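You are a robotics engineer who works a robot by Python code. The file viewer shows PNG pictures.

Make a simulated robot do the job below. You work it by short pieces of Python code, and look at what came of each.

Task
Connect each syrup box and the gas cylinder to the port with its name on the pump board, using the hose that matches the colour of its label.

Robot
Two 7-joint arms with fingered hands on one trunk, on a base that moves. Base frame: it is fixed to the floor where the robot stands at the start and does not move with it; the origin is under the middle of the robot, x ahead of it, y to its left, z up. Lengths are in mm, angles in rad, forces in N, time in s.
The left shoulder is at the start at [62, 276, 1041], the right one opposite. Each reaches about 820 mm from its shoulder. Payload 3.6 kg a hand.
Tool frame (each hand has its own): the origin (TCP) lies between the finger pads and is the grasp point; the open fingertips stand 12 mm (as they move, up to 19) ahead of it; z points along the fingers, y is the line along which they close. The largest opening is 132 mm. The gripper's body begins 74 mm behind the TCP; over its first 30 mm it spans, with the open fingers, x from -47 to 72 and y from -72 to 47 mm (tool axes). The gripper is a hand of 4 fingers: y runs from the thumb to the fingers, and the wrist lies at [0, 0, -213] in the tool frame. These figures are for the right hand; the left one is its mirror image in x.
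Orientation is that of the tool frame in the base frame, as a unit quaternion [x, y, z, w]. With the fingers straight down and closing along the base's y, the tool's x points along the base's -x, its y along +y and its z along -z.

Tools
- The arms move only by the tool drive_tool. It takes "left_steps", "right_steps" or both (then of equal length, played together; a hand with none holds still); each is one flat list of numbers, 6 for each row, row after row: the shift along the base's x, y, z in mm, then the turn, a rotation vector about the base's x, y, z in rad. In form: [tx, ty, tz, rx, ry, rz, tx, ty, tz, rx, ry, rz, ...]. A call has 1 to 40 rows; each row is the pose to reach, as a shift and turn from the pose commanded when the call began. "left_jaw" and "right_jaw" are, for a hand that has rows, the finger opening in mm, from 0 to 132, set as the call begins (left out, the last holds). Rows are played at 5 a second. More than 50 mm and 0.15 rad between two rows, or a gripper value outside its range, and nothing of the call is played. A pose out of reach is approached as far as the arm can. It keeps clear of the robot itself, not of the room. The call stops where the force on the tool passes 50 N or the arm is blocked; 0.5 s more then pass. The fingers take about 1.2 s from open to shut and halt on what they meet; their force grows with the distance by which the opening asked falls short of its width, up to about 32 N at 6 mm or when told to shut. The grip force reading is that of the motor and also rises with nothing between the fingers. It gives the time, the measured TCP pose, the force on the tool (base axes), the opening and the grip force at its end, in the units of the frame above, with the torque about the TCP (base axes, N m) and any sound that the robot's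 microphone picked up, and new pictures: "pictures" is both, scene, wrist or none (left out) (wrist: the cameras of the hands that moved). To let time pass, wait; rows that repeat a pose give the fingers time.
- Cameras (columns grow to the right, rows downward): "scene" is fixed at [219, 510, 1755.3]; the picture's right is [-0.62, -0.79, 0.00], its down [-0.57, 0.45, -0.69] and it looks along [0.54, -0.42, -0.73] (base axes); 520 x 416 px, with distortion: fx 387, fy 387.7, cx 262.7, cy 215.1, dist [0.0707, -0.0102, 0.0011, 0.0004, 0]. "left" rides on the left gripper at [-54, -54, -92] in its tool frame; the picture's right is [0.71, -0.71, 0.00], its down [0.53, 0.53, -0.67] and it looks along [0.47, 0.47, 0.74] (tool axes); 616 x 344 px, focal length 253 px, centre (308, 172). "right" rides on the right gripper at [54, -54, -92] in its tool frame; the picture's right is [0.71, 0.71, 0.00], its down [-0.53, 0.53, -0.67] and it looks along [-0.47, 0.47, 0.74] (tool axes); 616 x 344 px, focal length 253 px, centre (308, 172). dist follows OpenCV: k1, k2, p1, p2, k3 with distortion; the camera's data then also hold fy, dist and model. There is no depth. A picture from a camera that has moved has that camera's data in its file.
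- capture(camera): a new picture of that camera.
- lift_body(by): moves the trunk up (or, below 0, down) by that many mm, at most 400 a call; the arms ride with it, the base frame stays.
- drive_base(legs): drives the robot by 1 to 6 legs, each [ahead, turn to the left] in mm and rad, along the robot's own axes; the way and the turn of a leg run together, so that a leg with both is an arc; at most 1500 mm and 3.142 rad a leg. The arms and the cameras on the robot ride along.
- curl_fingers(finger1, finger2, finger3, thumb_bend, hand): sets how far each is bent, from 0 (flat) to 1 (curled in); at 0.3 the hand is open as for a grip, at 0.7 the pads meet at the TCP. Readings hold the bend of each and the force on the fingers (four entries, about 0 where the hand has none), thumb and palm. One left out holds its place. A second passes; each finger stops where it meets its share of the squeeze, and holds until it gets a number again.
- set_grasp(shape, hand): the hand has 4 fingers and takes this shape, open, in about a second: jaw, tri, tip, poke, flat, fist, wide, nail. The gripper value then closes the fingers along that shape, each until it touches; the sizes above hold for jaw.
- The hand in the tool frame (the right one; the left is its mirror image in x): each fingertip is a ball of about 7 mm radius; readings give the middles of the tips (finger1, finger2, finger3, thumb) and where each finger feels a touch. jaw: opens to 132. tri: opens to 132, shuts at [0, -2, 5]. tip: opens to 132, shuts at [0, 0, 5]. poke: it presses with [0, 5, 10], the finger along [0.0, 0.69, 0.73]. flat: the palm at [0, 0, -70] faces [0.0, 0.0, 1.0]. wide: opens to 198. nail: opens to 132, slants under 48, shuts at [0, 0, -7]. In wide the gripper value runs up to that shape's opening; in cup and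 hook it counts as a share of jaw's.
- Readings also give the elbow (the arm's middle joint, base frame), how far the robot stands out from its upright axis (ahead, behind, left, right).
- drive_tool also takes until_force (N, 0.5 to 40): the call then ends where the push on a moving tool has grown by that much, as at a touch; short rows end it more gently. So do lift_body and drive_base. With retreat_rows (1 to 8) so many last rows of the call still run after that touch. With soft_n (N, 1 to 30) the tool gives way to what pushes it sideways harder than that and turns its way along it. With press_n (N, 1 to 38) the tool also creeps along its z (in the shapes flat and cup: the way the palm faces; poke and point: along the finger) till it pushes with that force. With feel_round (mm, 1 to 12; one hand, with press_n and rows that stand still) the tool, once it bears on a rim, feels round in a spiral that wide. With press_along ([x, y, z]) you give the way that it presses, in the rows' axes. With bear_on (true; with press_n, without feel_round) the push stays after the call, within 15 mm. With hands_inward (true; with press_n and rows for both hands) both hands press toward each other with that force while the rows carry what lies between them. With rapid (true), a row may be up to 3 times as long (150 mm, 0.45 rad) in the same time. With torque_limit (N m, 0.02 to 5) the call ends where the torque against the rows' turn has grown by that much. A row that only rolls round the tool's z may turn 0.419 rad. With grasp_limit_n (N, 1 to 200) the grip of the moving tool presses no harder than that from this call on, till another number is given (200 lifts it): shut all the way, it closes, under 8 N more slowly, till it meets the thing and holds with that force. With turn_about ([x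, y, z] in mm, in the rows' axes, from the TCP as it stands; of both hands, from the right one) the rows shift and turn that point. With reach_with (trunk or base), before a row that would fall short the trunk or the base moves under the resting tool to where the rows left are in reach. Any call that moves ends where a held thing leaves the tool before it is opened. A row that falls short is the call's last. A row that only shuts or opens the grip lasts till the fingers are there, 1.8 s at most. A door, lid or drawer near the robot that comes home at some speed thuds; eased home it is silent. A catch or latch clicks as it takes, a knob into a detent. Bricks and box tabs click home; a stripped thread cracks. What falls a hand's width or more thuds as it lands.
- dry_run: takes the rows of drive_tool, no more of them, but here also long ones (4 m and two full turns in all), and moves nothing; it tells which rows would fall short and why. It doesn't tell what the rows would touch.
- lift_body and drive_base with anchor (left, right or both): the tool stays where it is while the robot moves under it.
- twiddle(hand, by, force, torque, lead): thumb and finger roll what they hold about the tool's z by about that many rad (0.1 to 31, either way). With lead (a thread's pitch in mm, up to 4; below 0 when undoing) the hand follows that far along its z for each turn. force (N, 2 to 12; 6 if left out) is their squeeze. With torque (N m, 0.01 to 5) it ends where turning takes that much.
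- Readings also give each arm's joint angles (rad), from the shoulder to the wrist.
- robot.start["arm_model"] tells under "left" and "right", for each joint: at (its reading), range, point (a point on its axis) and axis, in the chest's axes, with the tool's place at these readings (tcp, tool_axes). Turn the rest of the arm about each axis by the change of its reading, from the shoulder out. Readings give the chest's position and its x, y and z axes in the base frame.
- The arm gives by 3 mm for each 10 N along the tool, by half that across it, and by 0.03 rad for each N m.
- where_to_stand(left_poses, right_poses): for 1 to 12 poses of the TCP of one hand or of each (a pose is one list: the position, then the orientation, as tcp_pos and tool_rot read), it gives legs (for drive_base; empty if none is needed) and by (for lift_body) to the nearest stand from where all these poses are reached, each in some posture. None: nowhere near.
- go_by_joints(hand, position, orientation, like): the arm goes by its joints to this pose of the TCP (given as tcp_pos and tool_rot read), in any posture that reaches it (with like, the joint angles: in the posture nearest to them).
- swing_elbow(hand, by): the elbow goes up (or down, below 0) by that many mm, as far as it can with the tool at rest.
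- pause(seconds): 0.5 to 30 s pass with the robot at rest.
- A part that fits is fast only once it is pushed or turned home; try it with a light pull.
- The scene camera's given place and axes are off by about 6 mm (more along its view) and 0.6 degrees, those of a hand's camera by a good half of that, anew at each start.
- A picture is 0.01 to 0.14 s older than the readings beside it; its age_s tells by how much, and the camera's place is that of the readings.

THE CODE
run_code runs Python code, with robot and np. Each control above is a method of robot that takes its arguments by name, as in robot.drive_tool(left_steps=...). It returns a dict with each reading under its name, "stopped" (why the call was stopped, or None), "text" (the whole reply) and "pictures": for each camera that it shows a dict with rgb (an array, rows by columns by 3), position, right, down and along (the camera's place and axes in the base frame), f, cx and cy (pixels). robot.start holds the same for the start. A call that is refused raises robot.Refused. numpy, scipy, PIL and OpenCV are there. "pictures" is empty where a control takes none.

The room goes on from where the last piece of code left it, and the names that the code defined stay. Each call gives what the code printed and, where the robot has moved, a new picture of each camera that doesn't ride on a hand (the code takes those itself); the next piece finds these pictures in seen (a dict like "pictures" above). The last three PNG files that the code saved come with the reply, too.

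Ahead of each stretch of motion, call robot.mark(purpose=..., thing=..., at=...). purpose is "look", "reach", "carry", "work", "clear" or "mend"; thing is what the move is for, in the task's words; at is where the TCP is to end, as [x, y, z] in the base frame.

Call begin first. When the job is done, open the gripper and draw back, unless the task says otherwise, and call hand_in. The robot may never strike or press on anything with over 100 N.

Request:
begin()

```text
The code runs in /workdir/runs/start0.
time_s: 0.0
left_tcp_pos: [387.9, 158.5, 1003.2]
left_tool_rot: [0.0, 1.0, -0.001, -0.001]
left_contact_force: [0.1, 0.6, 0.8]
left_ft_torque: [0.0, 0.0, -0.01]
left_grip_width: 132.0
left_grasp_force: 0.0
left_shape: jaw
left_bend: [0.3, 0.3, 0.3, 0.3]
left_finger forces: [0.0, 0.0, 0.0, 0.0, 0.1, 0.0]
left_fingertips: [[-73.1, 0.5, 4.7], [0.2, 72.8, 5.1], [73.3, 0.1, 4.7], [-0.3, -73.0, 5.0]]
left_joint angles: [1.646, 0.906, -0.827, 1.936, -1.239, 1.957, -0.093]
left_elbow: [335.6, 411.2, 1100.3]
right_tcp_pos: [464.3, -128.9, 1087.9]
right_tool_rot: [0.0, 1.0, 0.001, -0.001]
right_contact_force: [-0.1, 0.3, 0.9]
right_ft_torque: [-0.03, 0.01, -0.02]
right_grip_width: 132.2
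right_grasp_force: 0.0
right_shape: jaw
right_bend: [0.3, 0.3, 0.3, 0.3]
right_finger forces: [0.1, 0.0, 0.1, 0.0, 0.0, 0.0]
right_fingertips: [[71.9, -0.3, 4.3], [-0.7, 71.9, 5.0], [-71.7, -0.1, 5.1], [-0.5, -73.2, 5.4]]
right_joint angles: [1.946, 0.773, -1.012, 1.386, 1.899, -2.011, -0.407]
right_elbow: [336.5, -356.2, 1169.6]
trunk travel left (down, up): [-300.0, 376.0]
robot x, y, heading: [-1.1, -3.0, -0.001]
stands out: [546.0, 250.0, 487.0, 426.0]
chest position: [21.2, 0.3, 1021.7]
chest axes: [[0.9953, 0.0, -0.0964], [0.0, 1.0, 0.0], [0.0964, 0.0, 0.9953]]
at 0 s; pictures: scene
```

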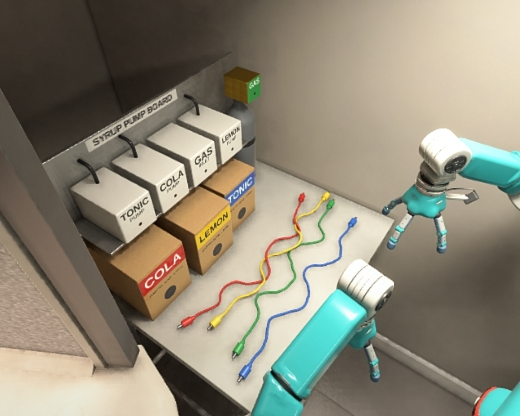

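```python
from PIL import Image
import cv2, json
print({k:(v if k not in('pictures','arm_model','text') else '...') for k,v in robot.start.items()})
print(robot.start['arm_model'])
P={}
for c in ['scene','left','right']:
    r=robot.capture(camera=c)
    p=r['pictures'][c]
    P[c]=p
    print(c,{k:v for k,v in p.items() if k!='rgb'})
    im=Image.fromarray(p['rgb'])
    s=3 if c=='scene' else 2
    im.resize((im.width*s,im.height*s),Image.LANCZOS).save(f'{c}.png')
```

```text
{'stopped': None, 'text': '...', 'time_s': 0.0, 'left_tcp_pos': [387.9, 158.5, 1003.2], 'left_tool_rot': [0.0, 1.0, -0.001, -0.001], 'left_contact_force': [0.1, 0.6, 0.8], 'left_ft_torque': [0.0, 0.0, -0.01], 'left_grip_width': 132.0, 'left_grasp_force': 0.0, 'left_shape': 'jaw', 'left_bend': [0.3, 0.3, 0.3, 0.3], 'left_finger forces': [0.0, 0.0, 0.0, 0.0, 0.1, 0.0], 'left_fingertips': [[-73.1, 0.5, 4.7], [0.2, 72.8, 5.1], [73.3, 0.1, 4.7], [-0.3, -73.0, 5.0]], 'left_joint angles': [1.646, 0.906, -0.827, 1.936, -1.239, 1.957, -0.093], 'left_elbow': [335.6, 411.2, 1100.3], 'right_tcp_pos': [464.3, -128.9, 1087.9], 'right_tool_rot': [0.0, 1.0, 0.001, -0.001], 'right_contact_force': [-0.1, 0.3, 0.9], 'right_ft_torque': [-0.03, 0.01, -0.02], 'right_grip_width': 132.2, 'right_grasp_force': 0.0, 'right_shape': 'jaw', 'right_bend': [0.3, 0.3, 0.3, 0.3], 'right_finger forces': [0.1, 0.0, 0.1, 0.0, 0.0, 0.0], 'right_fingertips': [[71.9, -0.3, 4.3], [-0.7, 71.9, 5.0], [-71.7, -0.1, 5.1], [-0.5, -73.2, 5.4]], 'right_joint angles': [1.946, 0.773, -1.012, 1.386, 1.899, -2.011, -0.407], 'right_elbow': [336.5, -356.2, 1169.6], 'trunk travel left (down, up)': [-300.0, 376.0], 'robot x, y, heading': [-1.1, -3.0, -0.001], 'stands out': [546.0, 250.0, 487.0, 426.0], 'chest position': [21.2, 0.3, 1021.7], 'chest axes':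 [[0.9953, 0.0, -0.0964], [0.0, 1.0, 0.0], [0.0964, 0.0, 0.9953]], 'pictures': '...', 'arm_model': '...'}
{'left': {'at': [1.64585, 0.90513, -0.82676, 1.93574, -1.23866, 1.95651, -0.09268], 'range': [[-1.15192, 2.96706], [-0.40143, 2.56563], [-2.56563, 2.56563], [0.03491, 2.51327], [-2.86234, 2.86234], [-2.00713, 2.00713], [-3.00197, 3.00197]], 'point': [[18.8, 214.6, 1.4], [38.8, 276.2, 22.1], [115.5, 325.4, 43.4], [305.3, 417.1, 107.7], [336.0, 338.2, 154.3], [345.6, 157.6, 229.3], [350.9, 157.6, 174.5]], 'axis': [[0.0003, -0.9553, -0.2955], [-0.076, -0.2947, 0.9526], [-0.8199, -0.5252, -0.2279], [0.4403, -0.3239, -0.8374], [-0.0492, 0.9226, -0.3827], [0.9911, 0.0927, 0.0959], [-0.0963, 0.0, 0.9954]], 'slides': [False, False, False, False, False, False, False], 'tcp': [366.1, 157.6, 17.4], 'tool_axes': [[-0.9954, -0.0001, -0.0963], [-0.0001, 1.0, 0.0], [0.0963, 0.0, -0.9954]]}, 'right': {'at': [1.94517, 0.77248, -1.01264, 1.38544, 1.89822, -2.01097, -0.40736], 'range': [[-1.15192, 2.96706], [-0.40143, 2.56563], [-2.56563, 2.56563], [0.03491, 2.51327], [-2.86234, 2.86234], [-2.00713, 2.00713], [-3.00197, 3.00197]], 'point': [[18.8, -214.6, 1.4], [37.5, -274.5, 27.7], [115.0, -306.2, 69.5], [300.7, -353.6, 178.1], [352.6, -291.7, 231.1], [414.3, -128.9, 320.9], [419.6, -128.9, 266.2]], 'axis': [[-0.0003, -0.9553, 0.2955], [0.3667, -0.275, -0.8888], [0.8282, -0.3386, 0.4465], [-0.5355, -0.2433, 0.8088], [0.315, 0.831, 0.4585], [0.9142, -0.3955, 0.0886], [0.0965, -0.0001, -0.9953]], 'slides': [False, False, False, False, False, False, False], 'tcp': [434.8, -128.9, 109.0], 'tool_axes': [[-0.9953, -0.0008, -0.0965], [-0.0008, 1.0, -0.0001], [0.0965, -0.0001, -0.9953]]}}
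scene {'position': array([ 219. ,  510. , 1755.3]), 'right': array([-0.6172, -0.7868,  0.    ]), 'down': array([-0.5716,  0.4484, -0.6872]), 'along': array([ 0.5407, -0.4242, -0.7264]), 'f': 387.0, 'cx': 262.7, 'cy': 215.1, 'fy': 387.7, 'dist': array([ 0.0707, -0.0102,  0.0011,  0.0004,  0.    ]), 'model': 'radial', 'age_s': 0.113}
left {'position': array([ 443.5,  105.4, 1095.4]), 'right': array([-0.7082, -0.706 ,  0.0008]), 'down': array([-0.5242,  0.5265,  0.6693]), 'along': array([-0.473 ,  0.4736, -0.743 ]), 'f': 253.2, 'cx': 308.0, 'cy': 172.0, 'age_s': 0.126}
right {'position': array([ 412. , -184.2, 1180.9]), 'right': array([-0.708 ,  0.7062,  0.0014]), 'down': array([0.5262, 0.5262, 0.668 ]), 'along': array([ 0.471 ,  0.4737, -0.7441]), 'f': 253.2, 'cx': 308.0, 'cy': 172.0, 'age_s': 0.122}
at 0 s; pictures: scene.png, left.png, right.png
```

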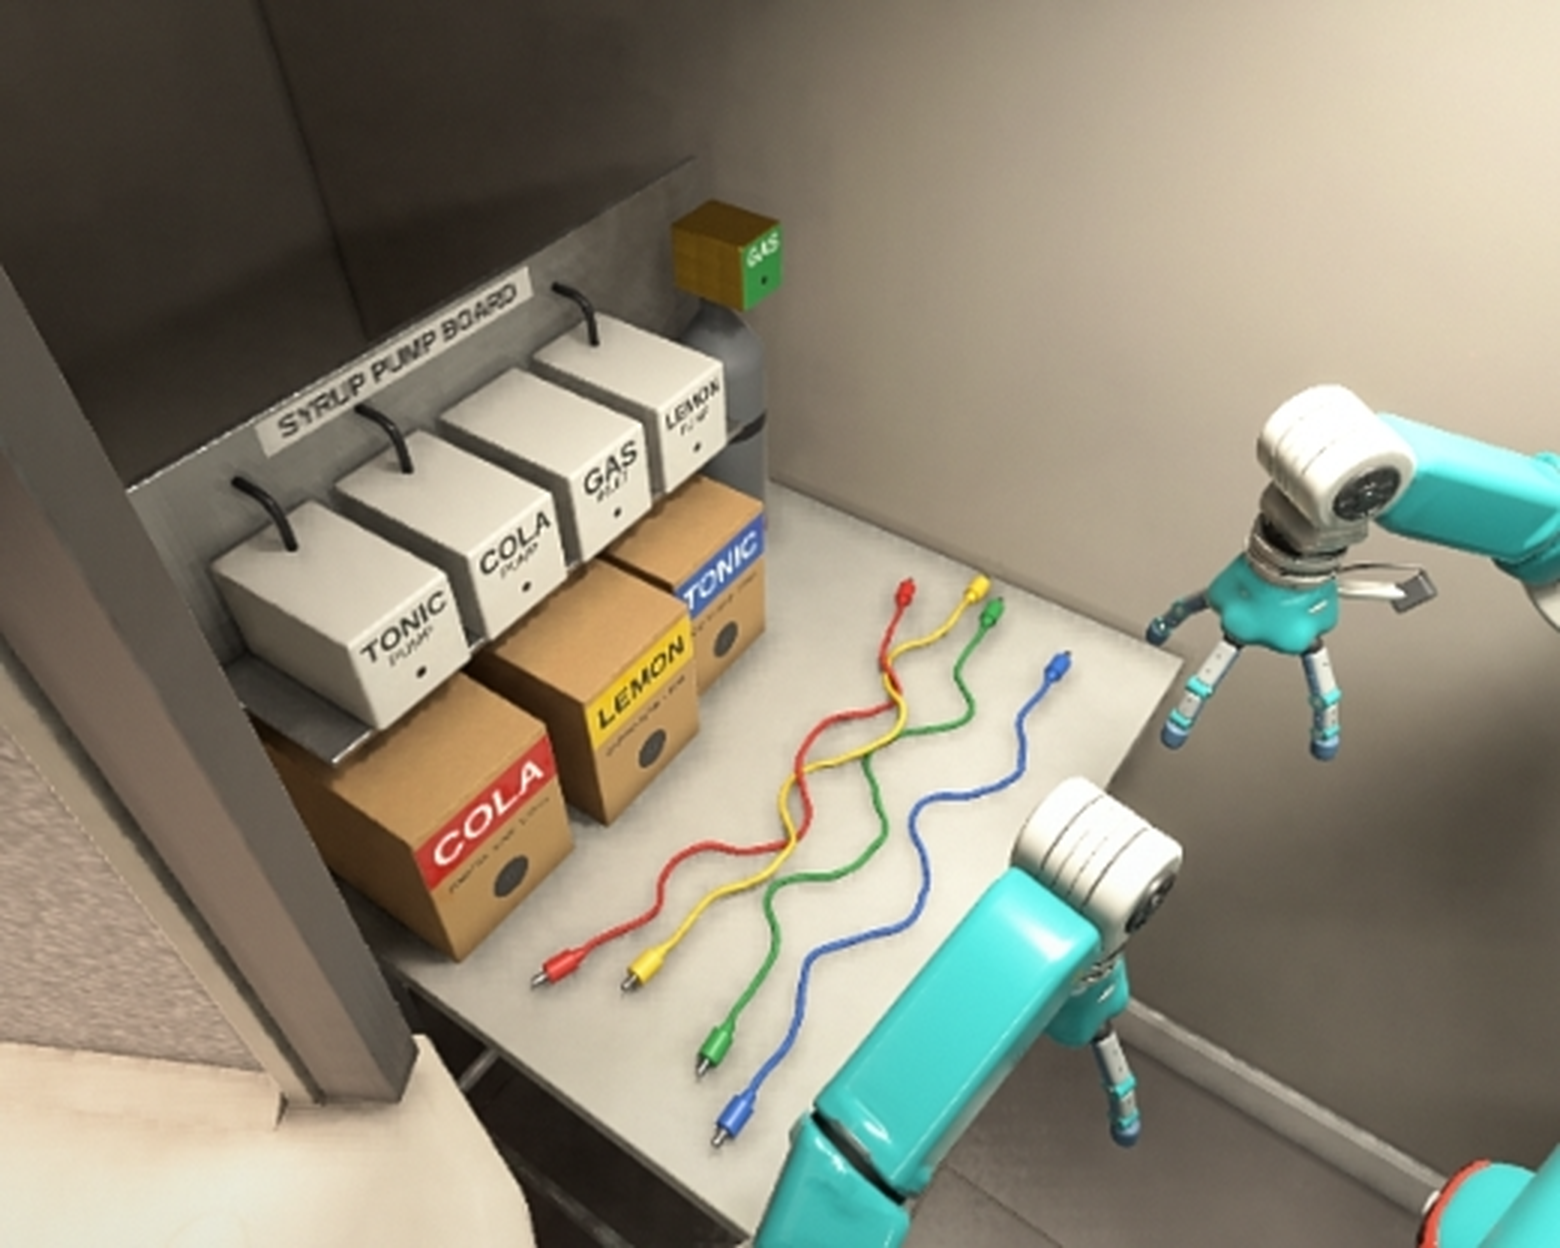

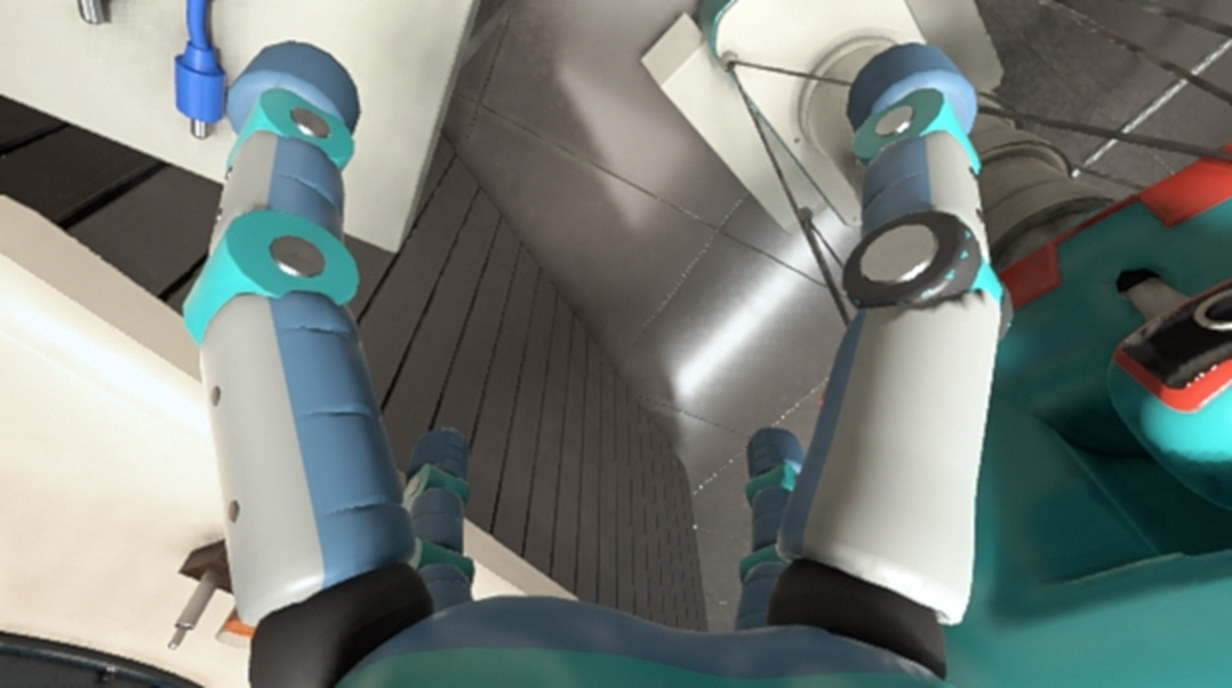

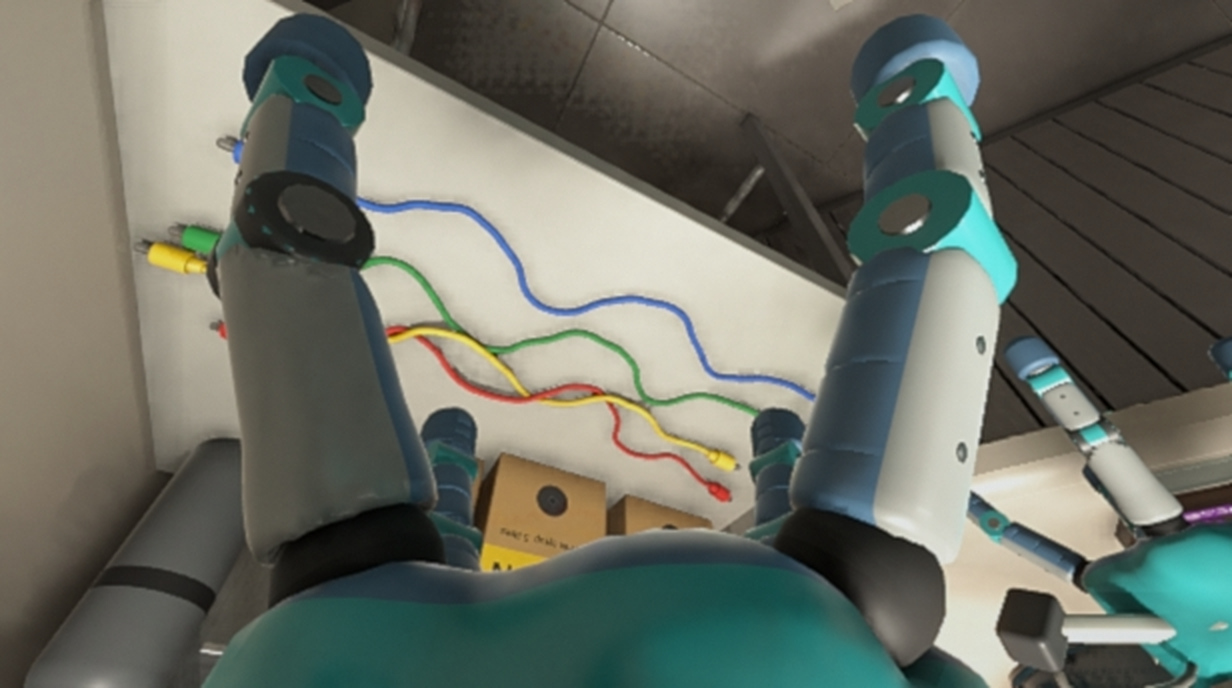

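```python
from scipy.spatial.transform import Rotation as Rot
from PIL import ImageDraw
np.set_printoptions(precision=3,suppress=True,linewidth=150)
def camK(p):
    return np.array([[p['f'],0,p['cx']],[0,p.get('fy',p['f']),p['cy']],[0,0,1.]]), np.array(p.get('dist',np.zeros(5)),float)
def camR(p):
    M=np.array([p['right'],p['down'],p['along']],float).T
    U,S,Vt=np.linalg.svd(M); return U@Vt
def ray(p,uv):
    K,d=camK(p)
    n=cv2.undistortPoints(np.array([[uv]],float),K,d)[0,0]
    v=camR(p)@np.array([n[0],n[1],1.]); return np.array(p['position'],float), v/np.linalg.norm(v)
def proj(p,X):
    K,d=camK(p); X=np.atleast_2d(np.array(X,float))
    Xc=(X-p['position'])@camR(p)
    uv,_=cv2.projectPoints(Xc,np.zeros(3),np.zeros(3),K,d)
    return uv[:,0,:].squeeze()
def onplane(p,uv,val,ax=2):
    o,v=ray(p,uv); return o+v*(val-o[ax])/v[ax]
def tri(*obs):
    A=np.zeros((3,3));b=np.zeros(3);rs=[]
    for p,uv in obs:
        o,v=ray(p,uv);M=np.eye(3)-np.outer(v,v);A+=M;b+=M@o;rs.append((o,v))
    X=np.linalg.solve(A,b)
    return X,[round(float(np.linalg.norm(np.cross(X-o,v))),1) for o,v in rs]
def crop(p,box,s,name,step=10,pts=None,gain=1.0):
    im=Image.fromarray(np.clip(p['rgb'].astype(float)*gain,0,255).astype(np.uint8)).crop(box)
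    im=im.resize((im.width*s,im.height*s),Image.BICUBIC)
    d=ImageDraw.Draw(im)
    for x in range((box[0]//step+1)*step,box[2],step):
        X=(x-box[0]+.5)*s; d.line([(X,0),(X,8)],fill=(255,0,255)); d.text((X+2,8),str(x),fill=(255,0,255))
        for y in range((box[1]//step+1)*step,box[3],step):
            Y=(y-box[1]+.5)*s; d.ellipse([X-1,Y-1,X+1,Y+1],fill=(255,0,255))
    for y in range((box[1]//step+1)*step,box[3],step):
        Y=(y-box[1]+.5)*s; d.line([(0,Y),(8,Y)],fill=(255,0,255)); d.text((10,Y-5),str(y),fill=(255,0,255))
    if pts is not None:
        for u,v in np.atleast_2d(pts):
            X=(u-box[0]+.5)*s;Y=(v-box[1]+.5)*s
            d.line([(X-6,Y),(X+6,Y)],fill=(0,255,255));d.line([(X,Y-6),(X,Y+6)],fill=(0,255,255))
    im.save(name)
crop(P['scene'],(160,280,290,400),10,'a.png')
crop(P['scene'],(270,170,400,270),10,'b.png')
crop(P['scene'],(100,50,280,330),5,'c.png')
```

```text
at 0 s; pictures: a.png, b.png, c.png
```

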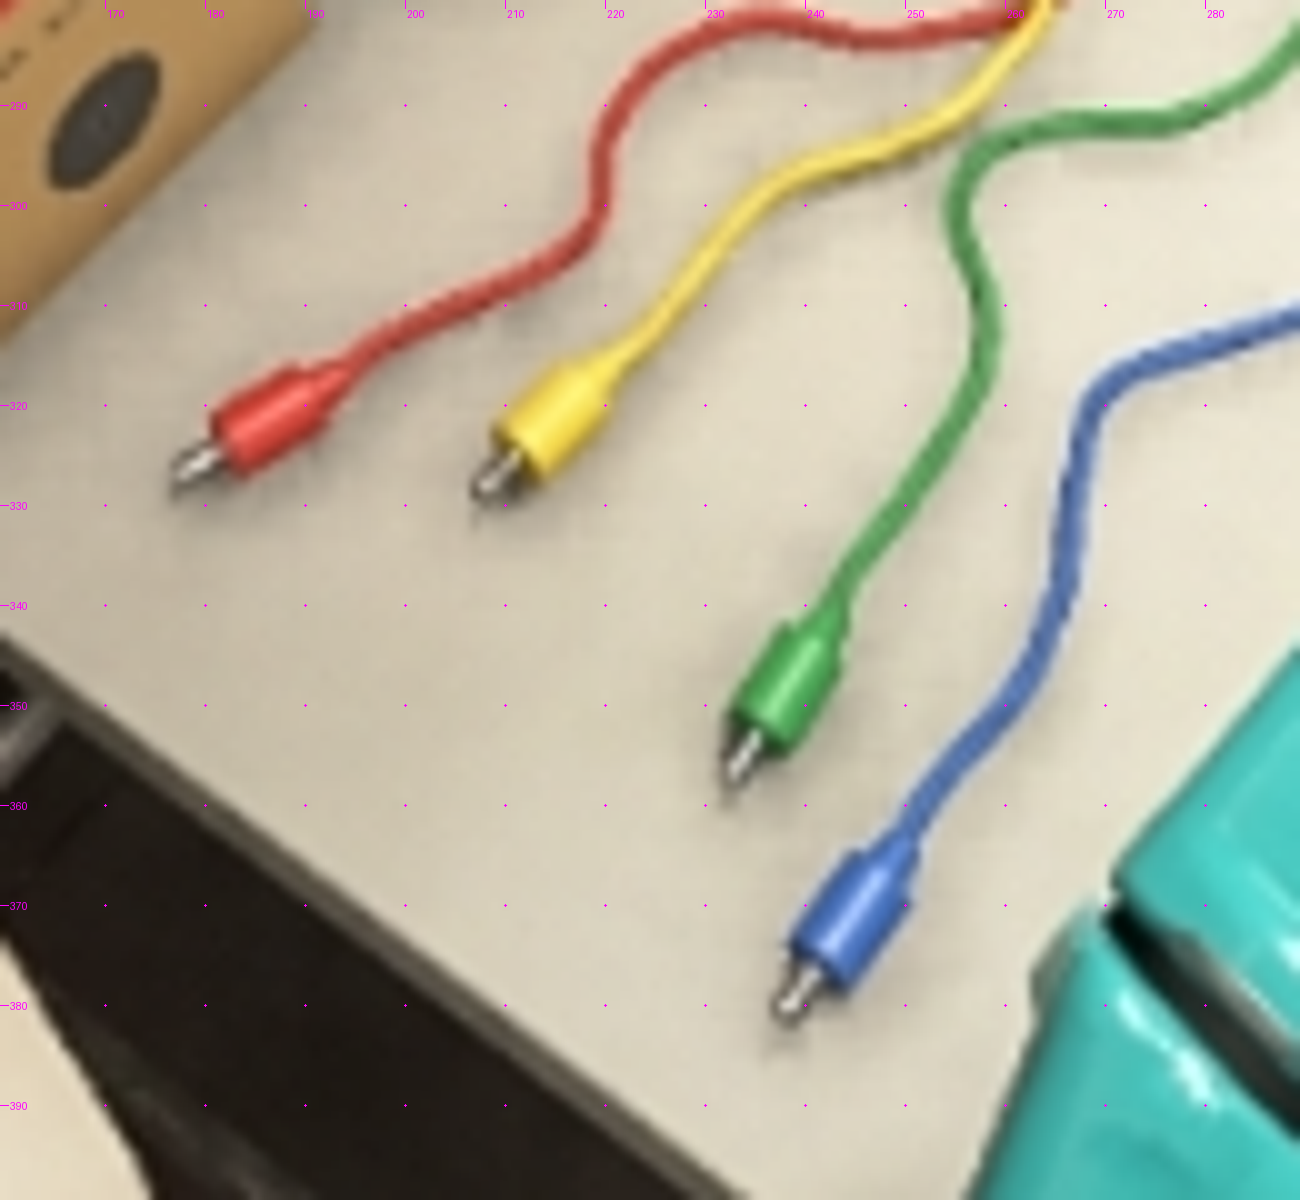

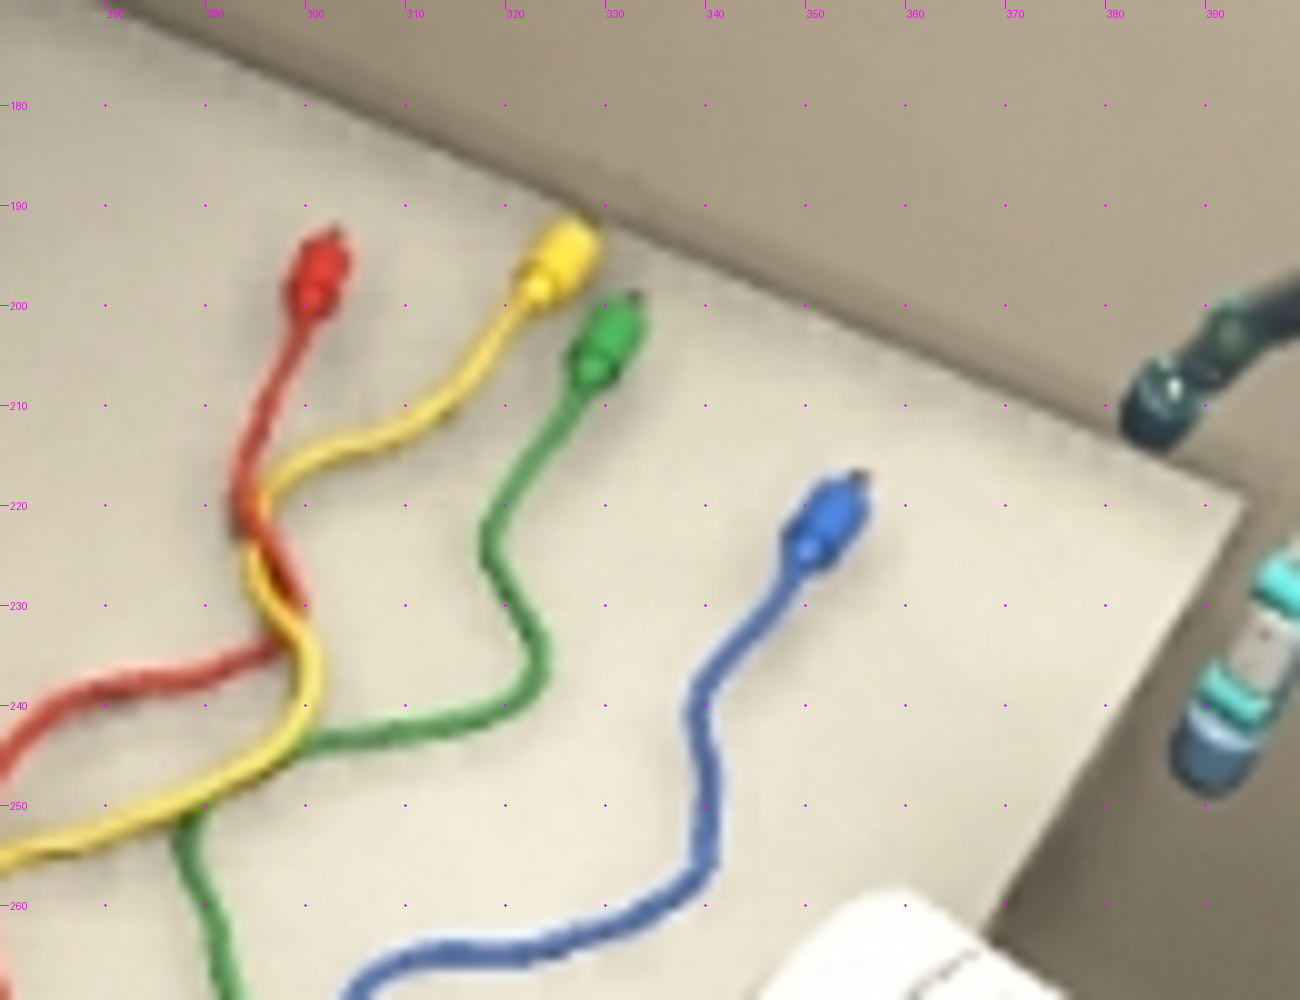

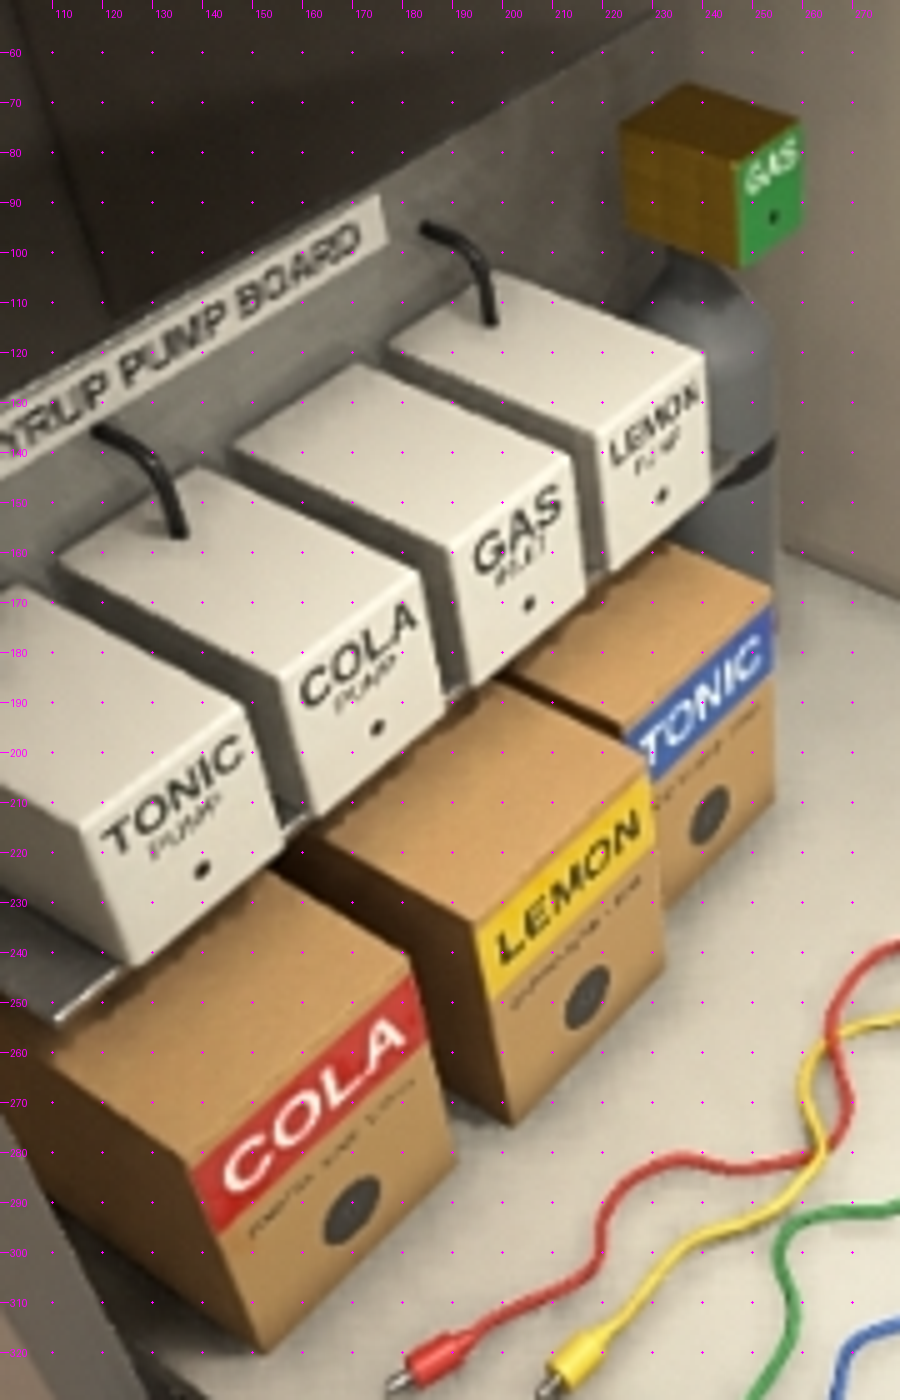

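```python
crop(P['right'],(40,50,200,250),6,'a.png')
crop(P['right'],(220,140,400,290),7,'b.png')
crop(P['left'],(0,0,240,140),6,'c.png')
```

```text
at 0 s; pictures: a.png, b.png, c.png
```

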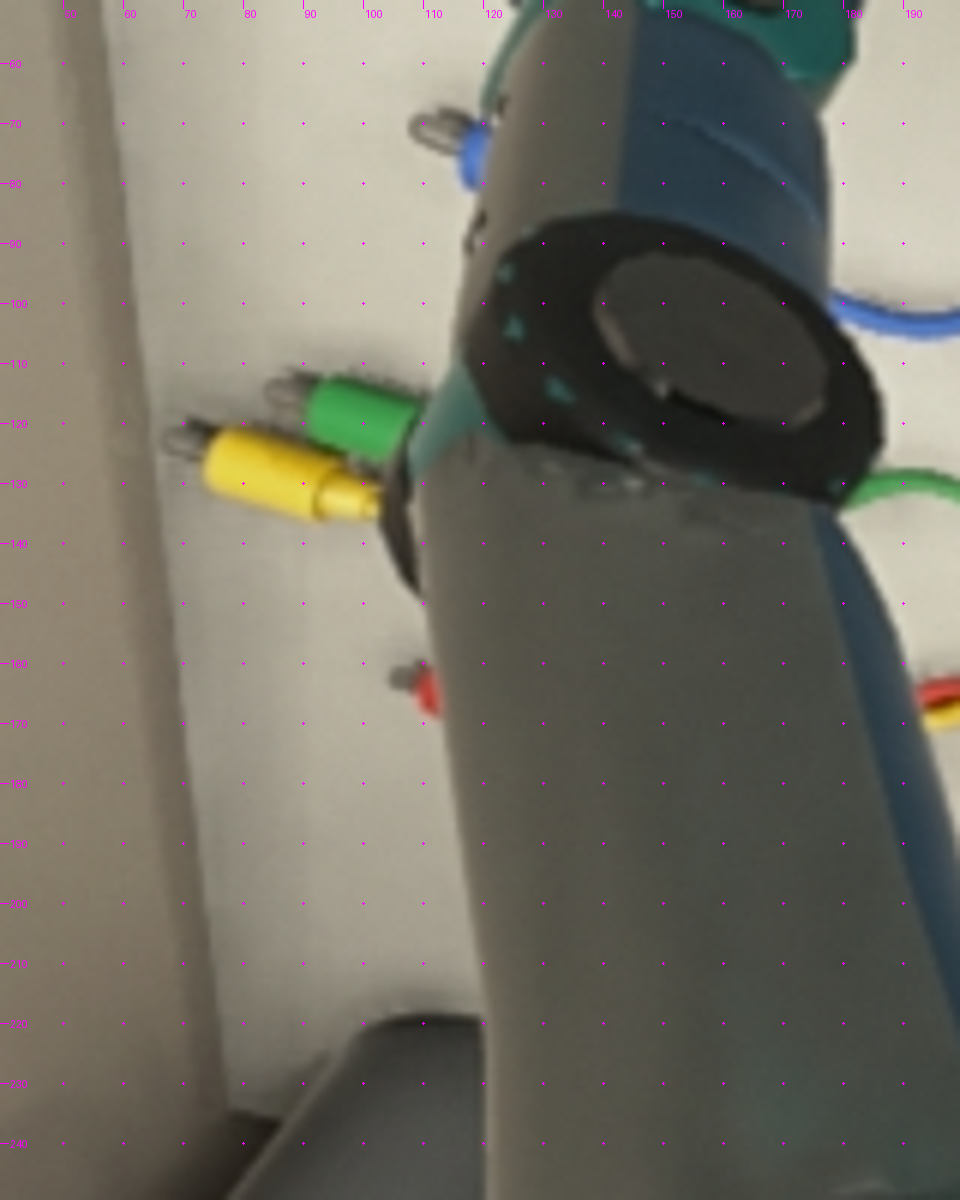

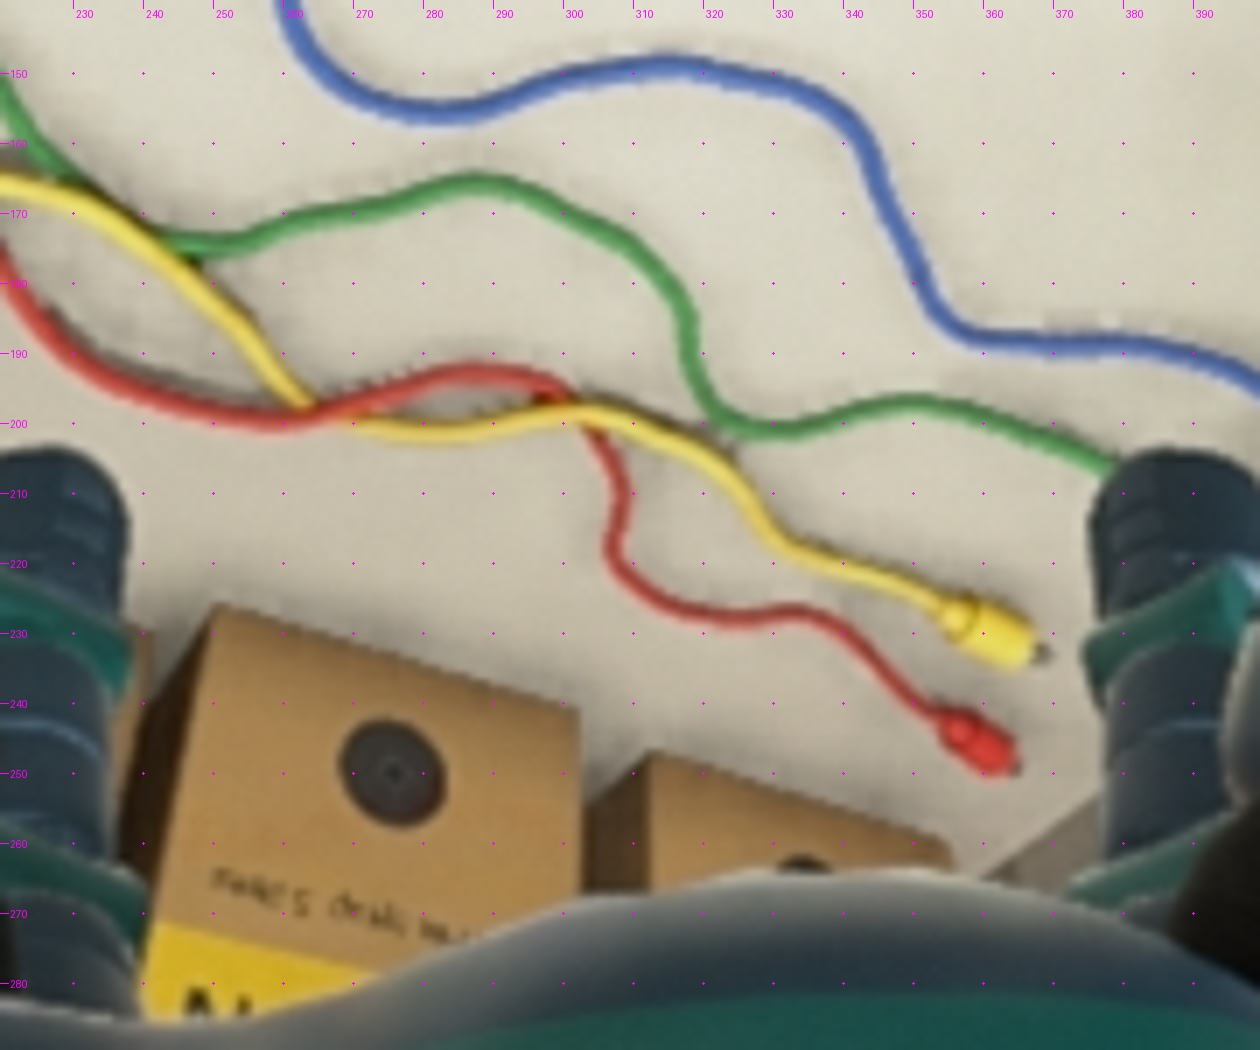

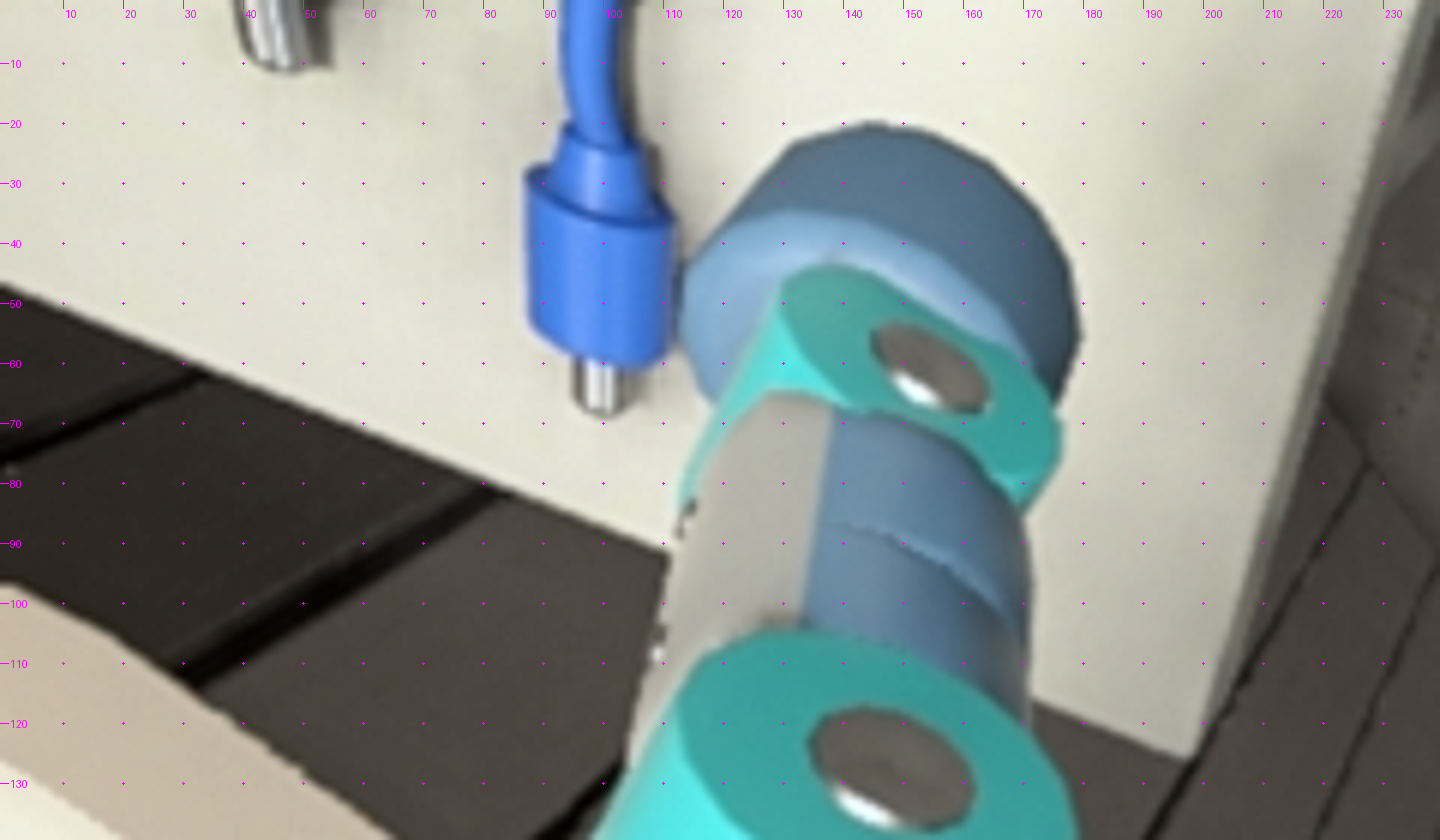

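```python
S,L,R=P['scene'],P['left'],P['right']
print('blue L body',tri((S,(244.5,371.5)),(L,(99.5,44))))
print('blue L tip',tri((S,(238.3,380.5)),(L,(99.5,67))))
print('green L tip',tri((S,(232.8,357.5)),(L,(46,9.5))))
print('yellow L body',tri((S,(214.5,321.3)),(R,(362,230.3))))
print('red L body',tri((S,(186.5,321.5)),(R,(360,246.5))))
print('yellow R body',tri((S,(325.5,195.5)),(R,(84.5,128.3))))
print('green R body',tri((S,(330.3,203.5)),(R,(100,119))))
print('lemon port',tri((S,(217,249)),(R,(275.7,250))))
print('lemon corner R',tri((S,(232.5,243)),(R,(250.5,225.7))))
print('lemon corner L',tri((S,(202,275)),(R,(302.3,241))))
print('cola corner R',tri((S,(191,282)),(R,(312.5,246.7))))
print('cola corner L',tri((S,(152.3,320.5)),(R,(355,260))))
print('back corner',tri((S,(256,159)),(R,(77,234))))
```

```text
blue L body (array([541.869, 312.751, 810.893]), [0.3, 0.3])
blue L tip (array([533.733, 336.903, 812.685]), [0.4, 0.4])
green L tip (array([587.478, 315.397, 810.822]), [0.6, 0.6])
yellow L body (array([698.689, 296.572, 801.191]), [2.3, 2.3])
red L body (array([747.363, 354.819, 799.773]), [0.6, 0.6])
yellow R body (array([ 878.053, -296.035,  782.999]), [1.0, 1.0])
green R body (array([ 839.872, -282.808,  780.271]), [1.0, 1.0])
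lemon port (array([878.978, 167.721, 833.729]), [0.4, 0.4])
lemon corner R (array([904.162,  96.36 , 783.084]), [1.0, 1.0])
lemon corner L (array([857.919, 239.803, 784.884]), [1.3, 1.3])
cola corner R (array([855.938, 278.636, 786.623]), [1.2, 1.2])
cola corner L (array([815.401, 423.353, 786.367]), [0.4, 0.4])
back corner (array([1171.491, -206.132,  820.237]), [6.5, 6.5])
at 0 s; pictures: none, as the robot has not moved
```

```python
st=robot.start
def toolT(r,h):
    return np.array(r[h+'_tcp_pos'],float), Rot.from_quat(r[h+'_tool_rot']).as_matrix()
def tips(r,h):
    t,M=toolT(r,h); return t+np.array(r[h+'_fingertips'])@M.T
pr=proj(S,tips(st,'right')); pl=proj(S,tips(st,'left'))
print(pr,pl)
crop(S,(370,120,500,270),8,'a.png',pts=pr)
crop(S,(330,290,410,400),10,'b.png',pts=pl)
print(proj(R,tips(st,'right')),proj(L,tips(st,'left')))
crop(R,(100,0,520,300),3,'c.png',step=20,pts=proj(R,tips(st,'right')))
```

```text
[[445.25  250.209]
 [396.037 245.639]
 [391.358 212.868]
 [436.243 216.332]] [[322.307 320.835]
 [322.177 369.85 ]
 [376.95  377.141]
 [372.157 326.512]]
[[457.422  40.529]
 [391.601 219.182]
 [229.413 218.035]
 [166.485  38.047]] [[165.24   41.707]
 [228.988 220.459]
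 [393.968 221.376]
 [459.481  39.612]]
at 0 s; pictures: a.png, b.png, c.png
```

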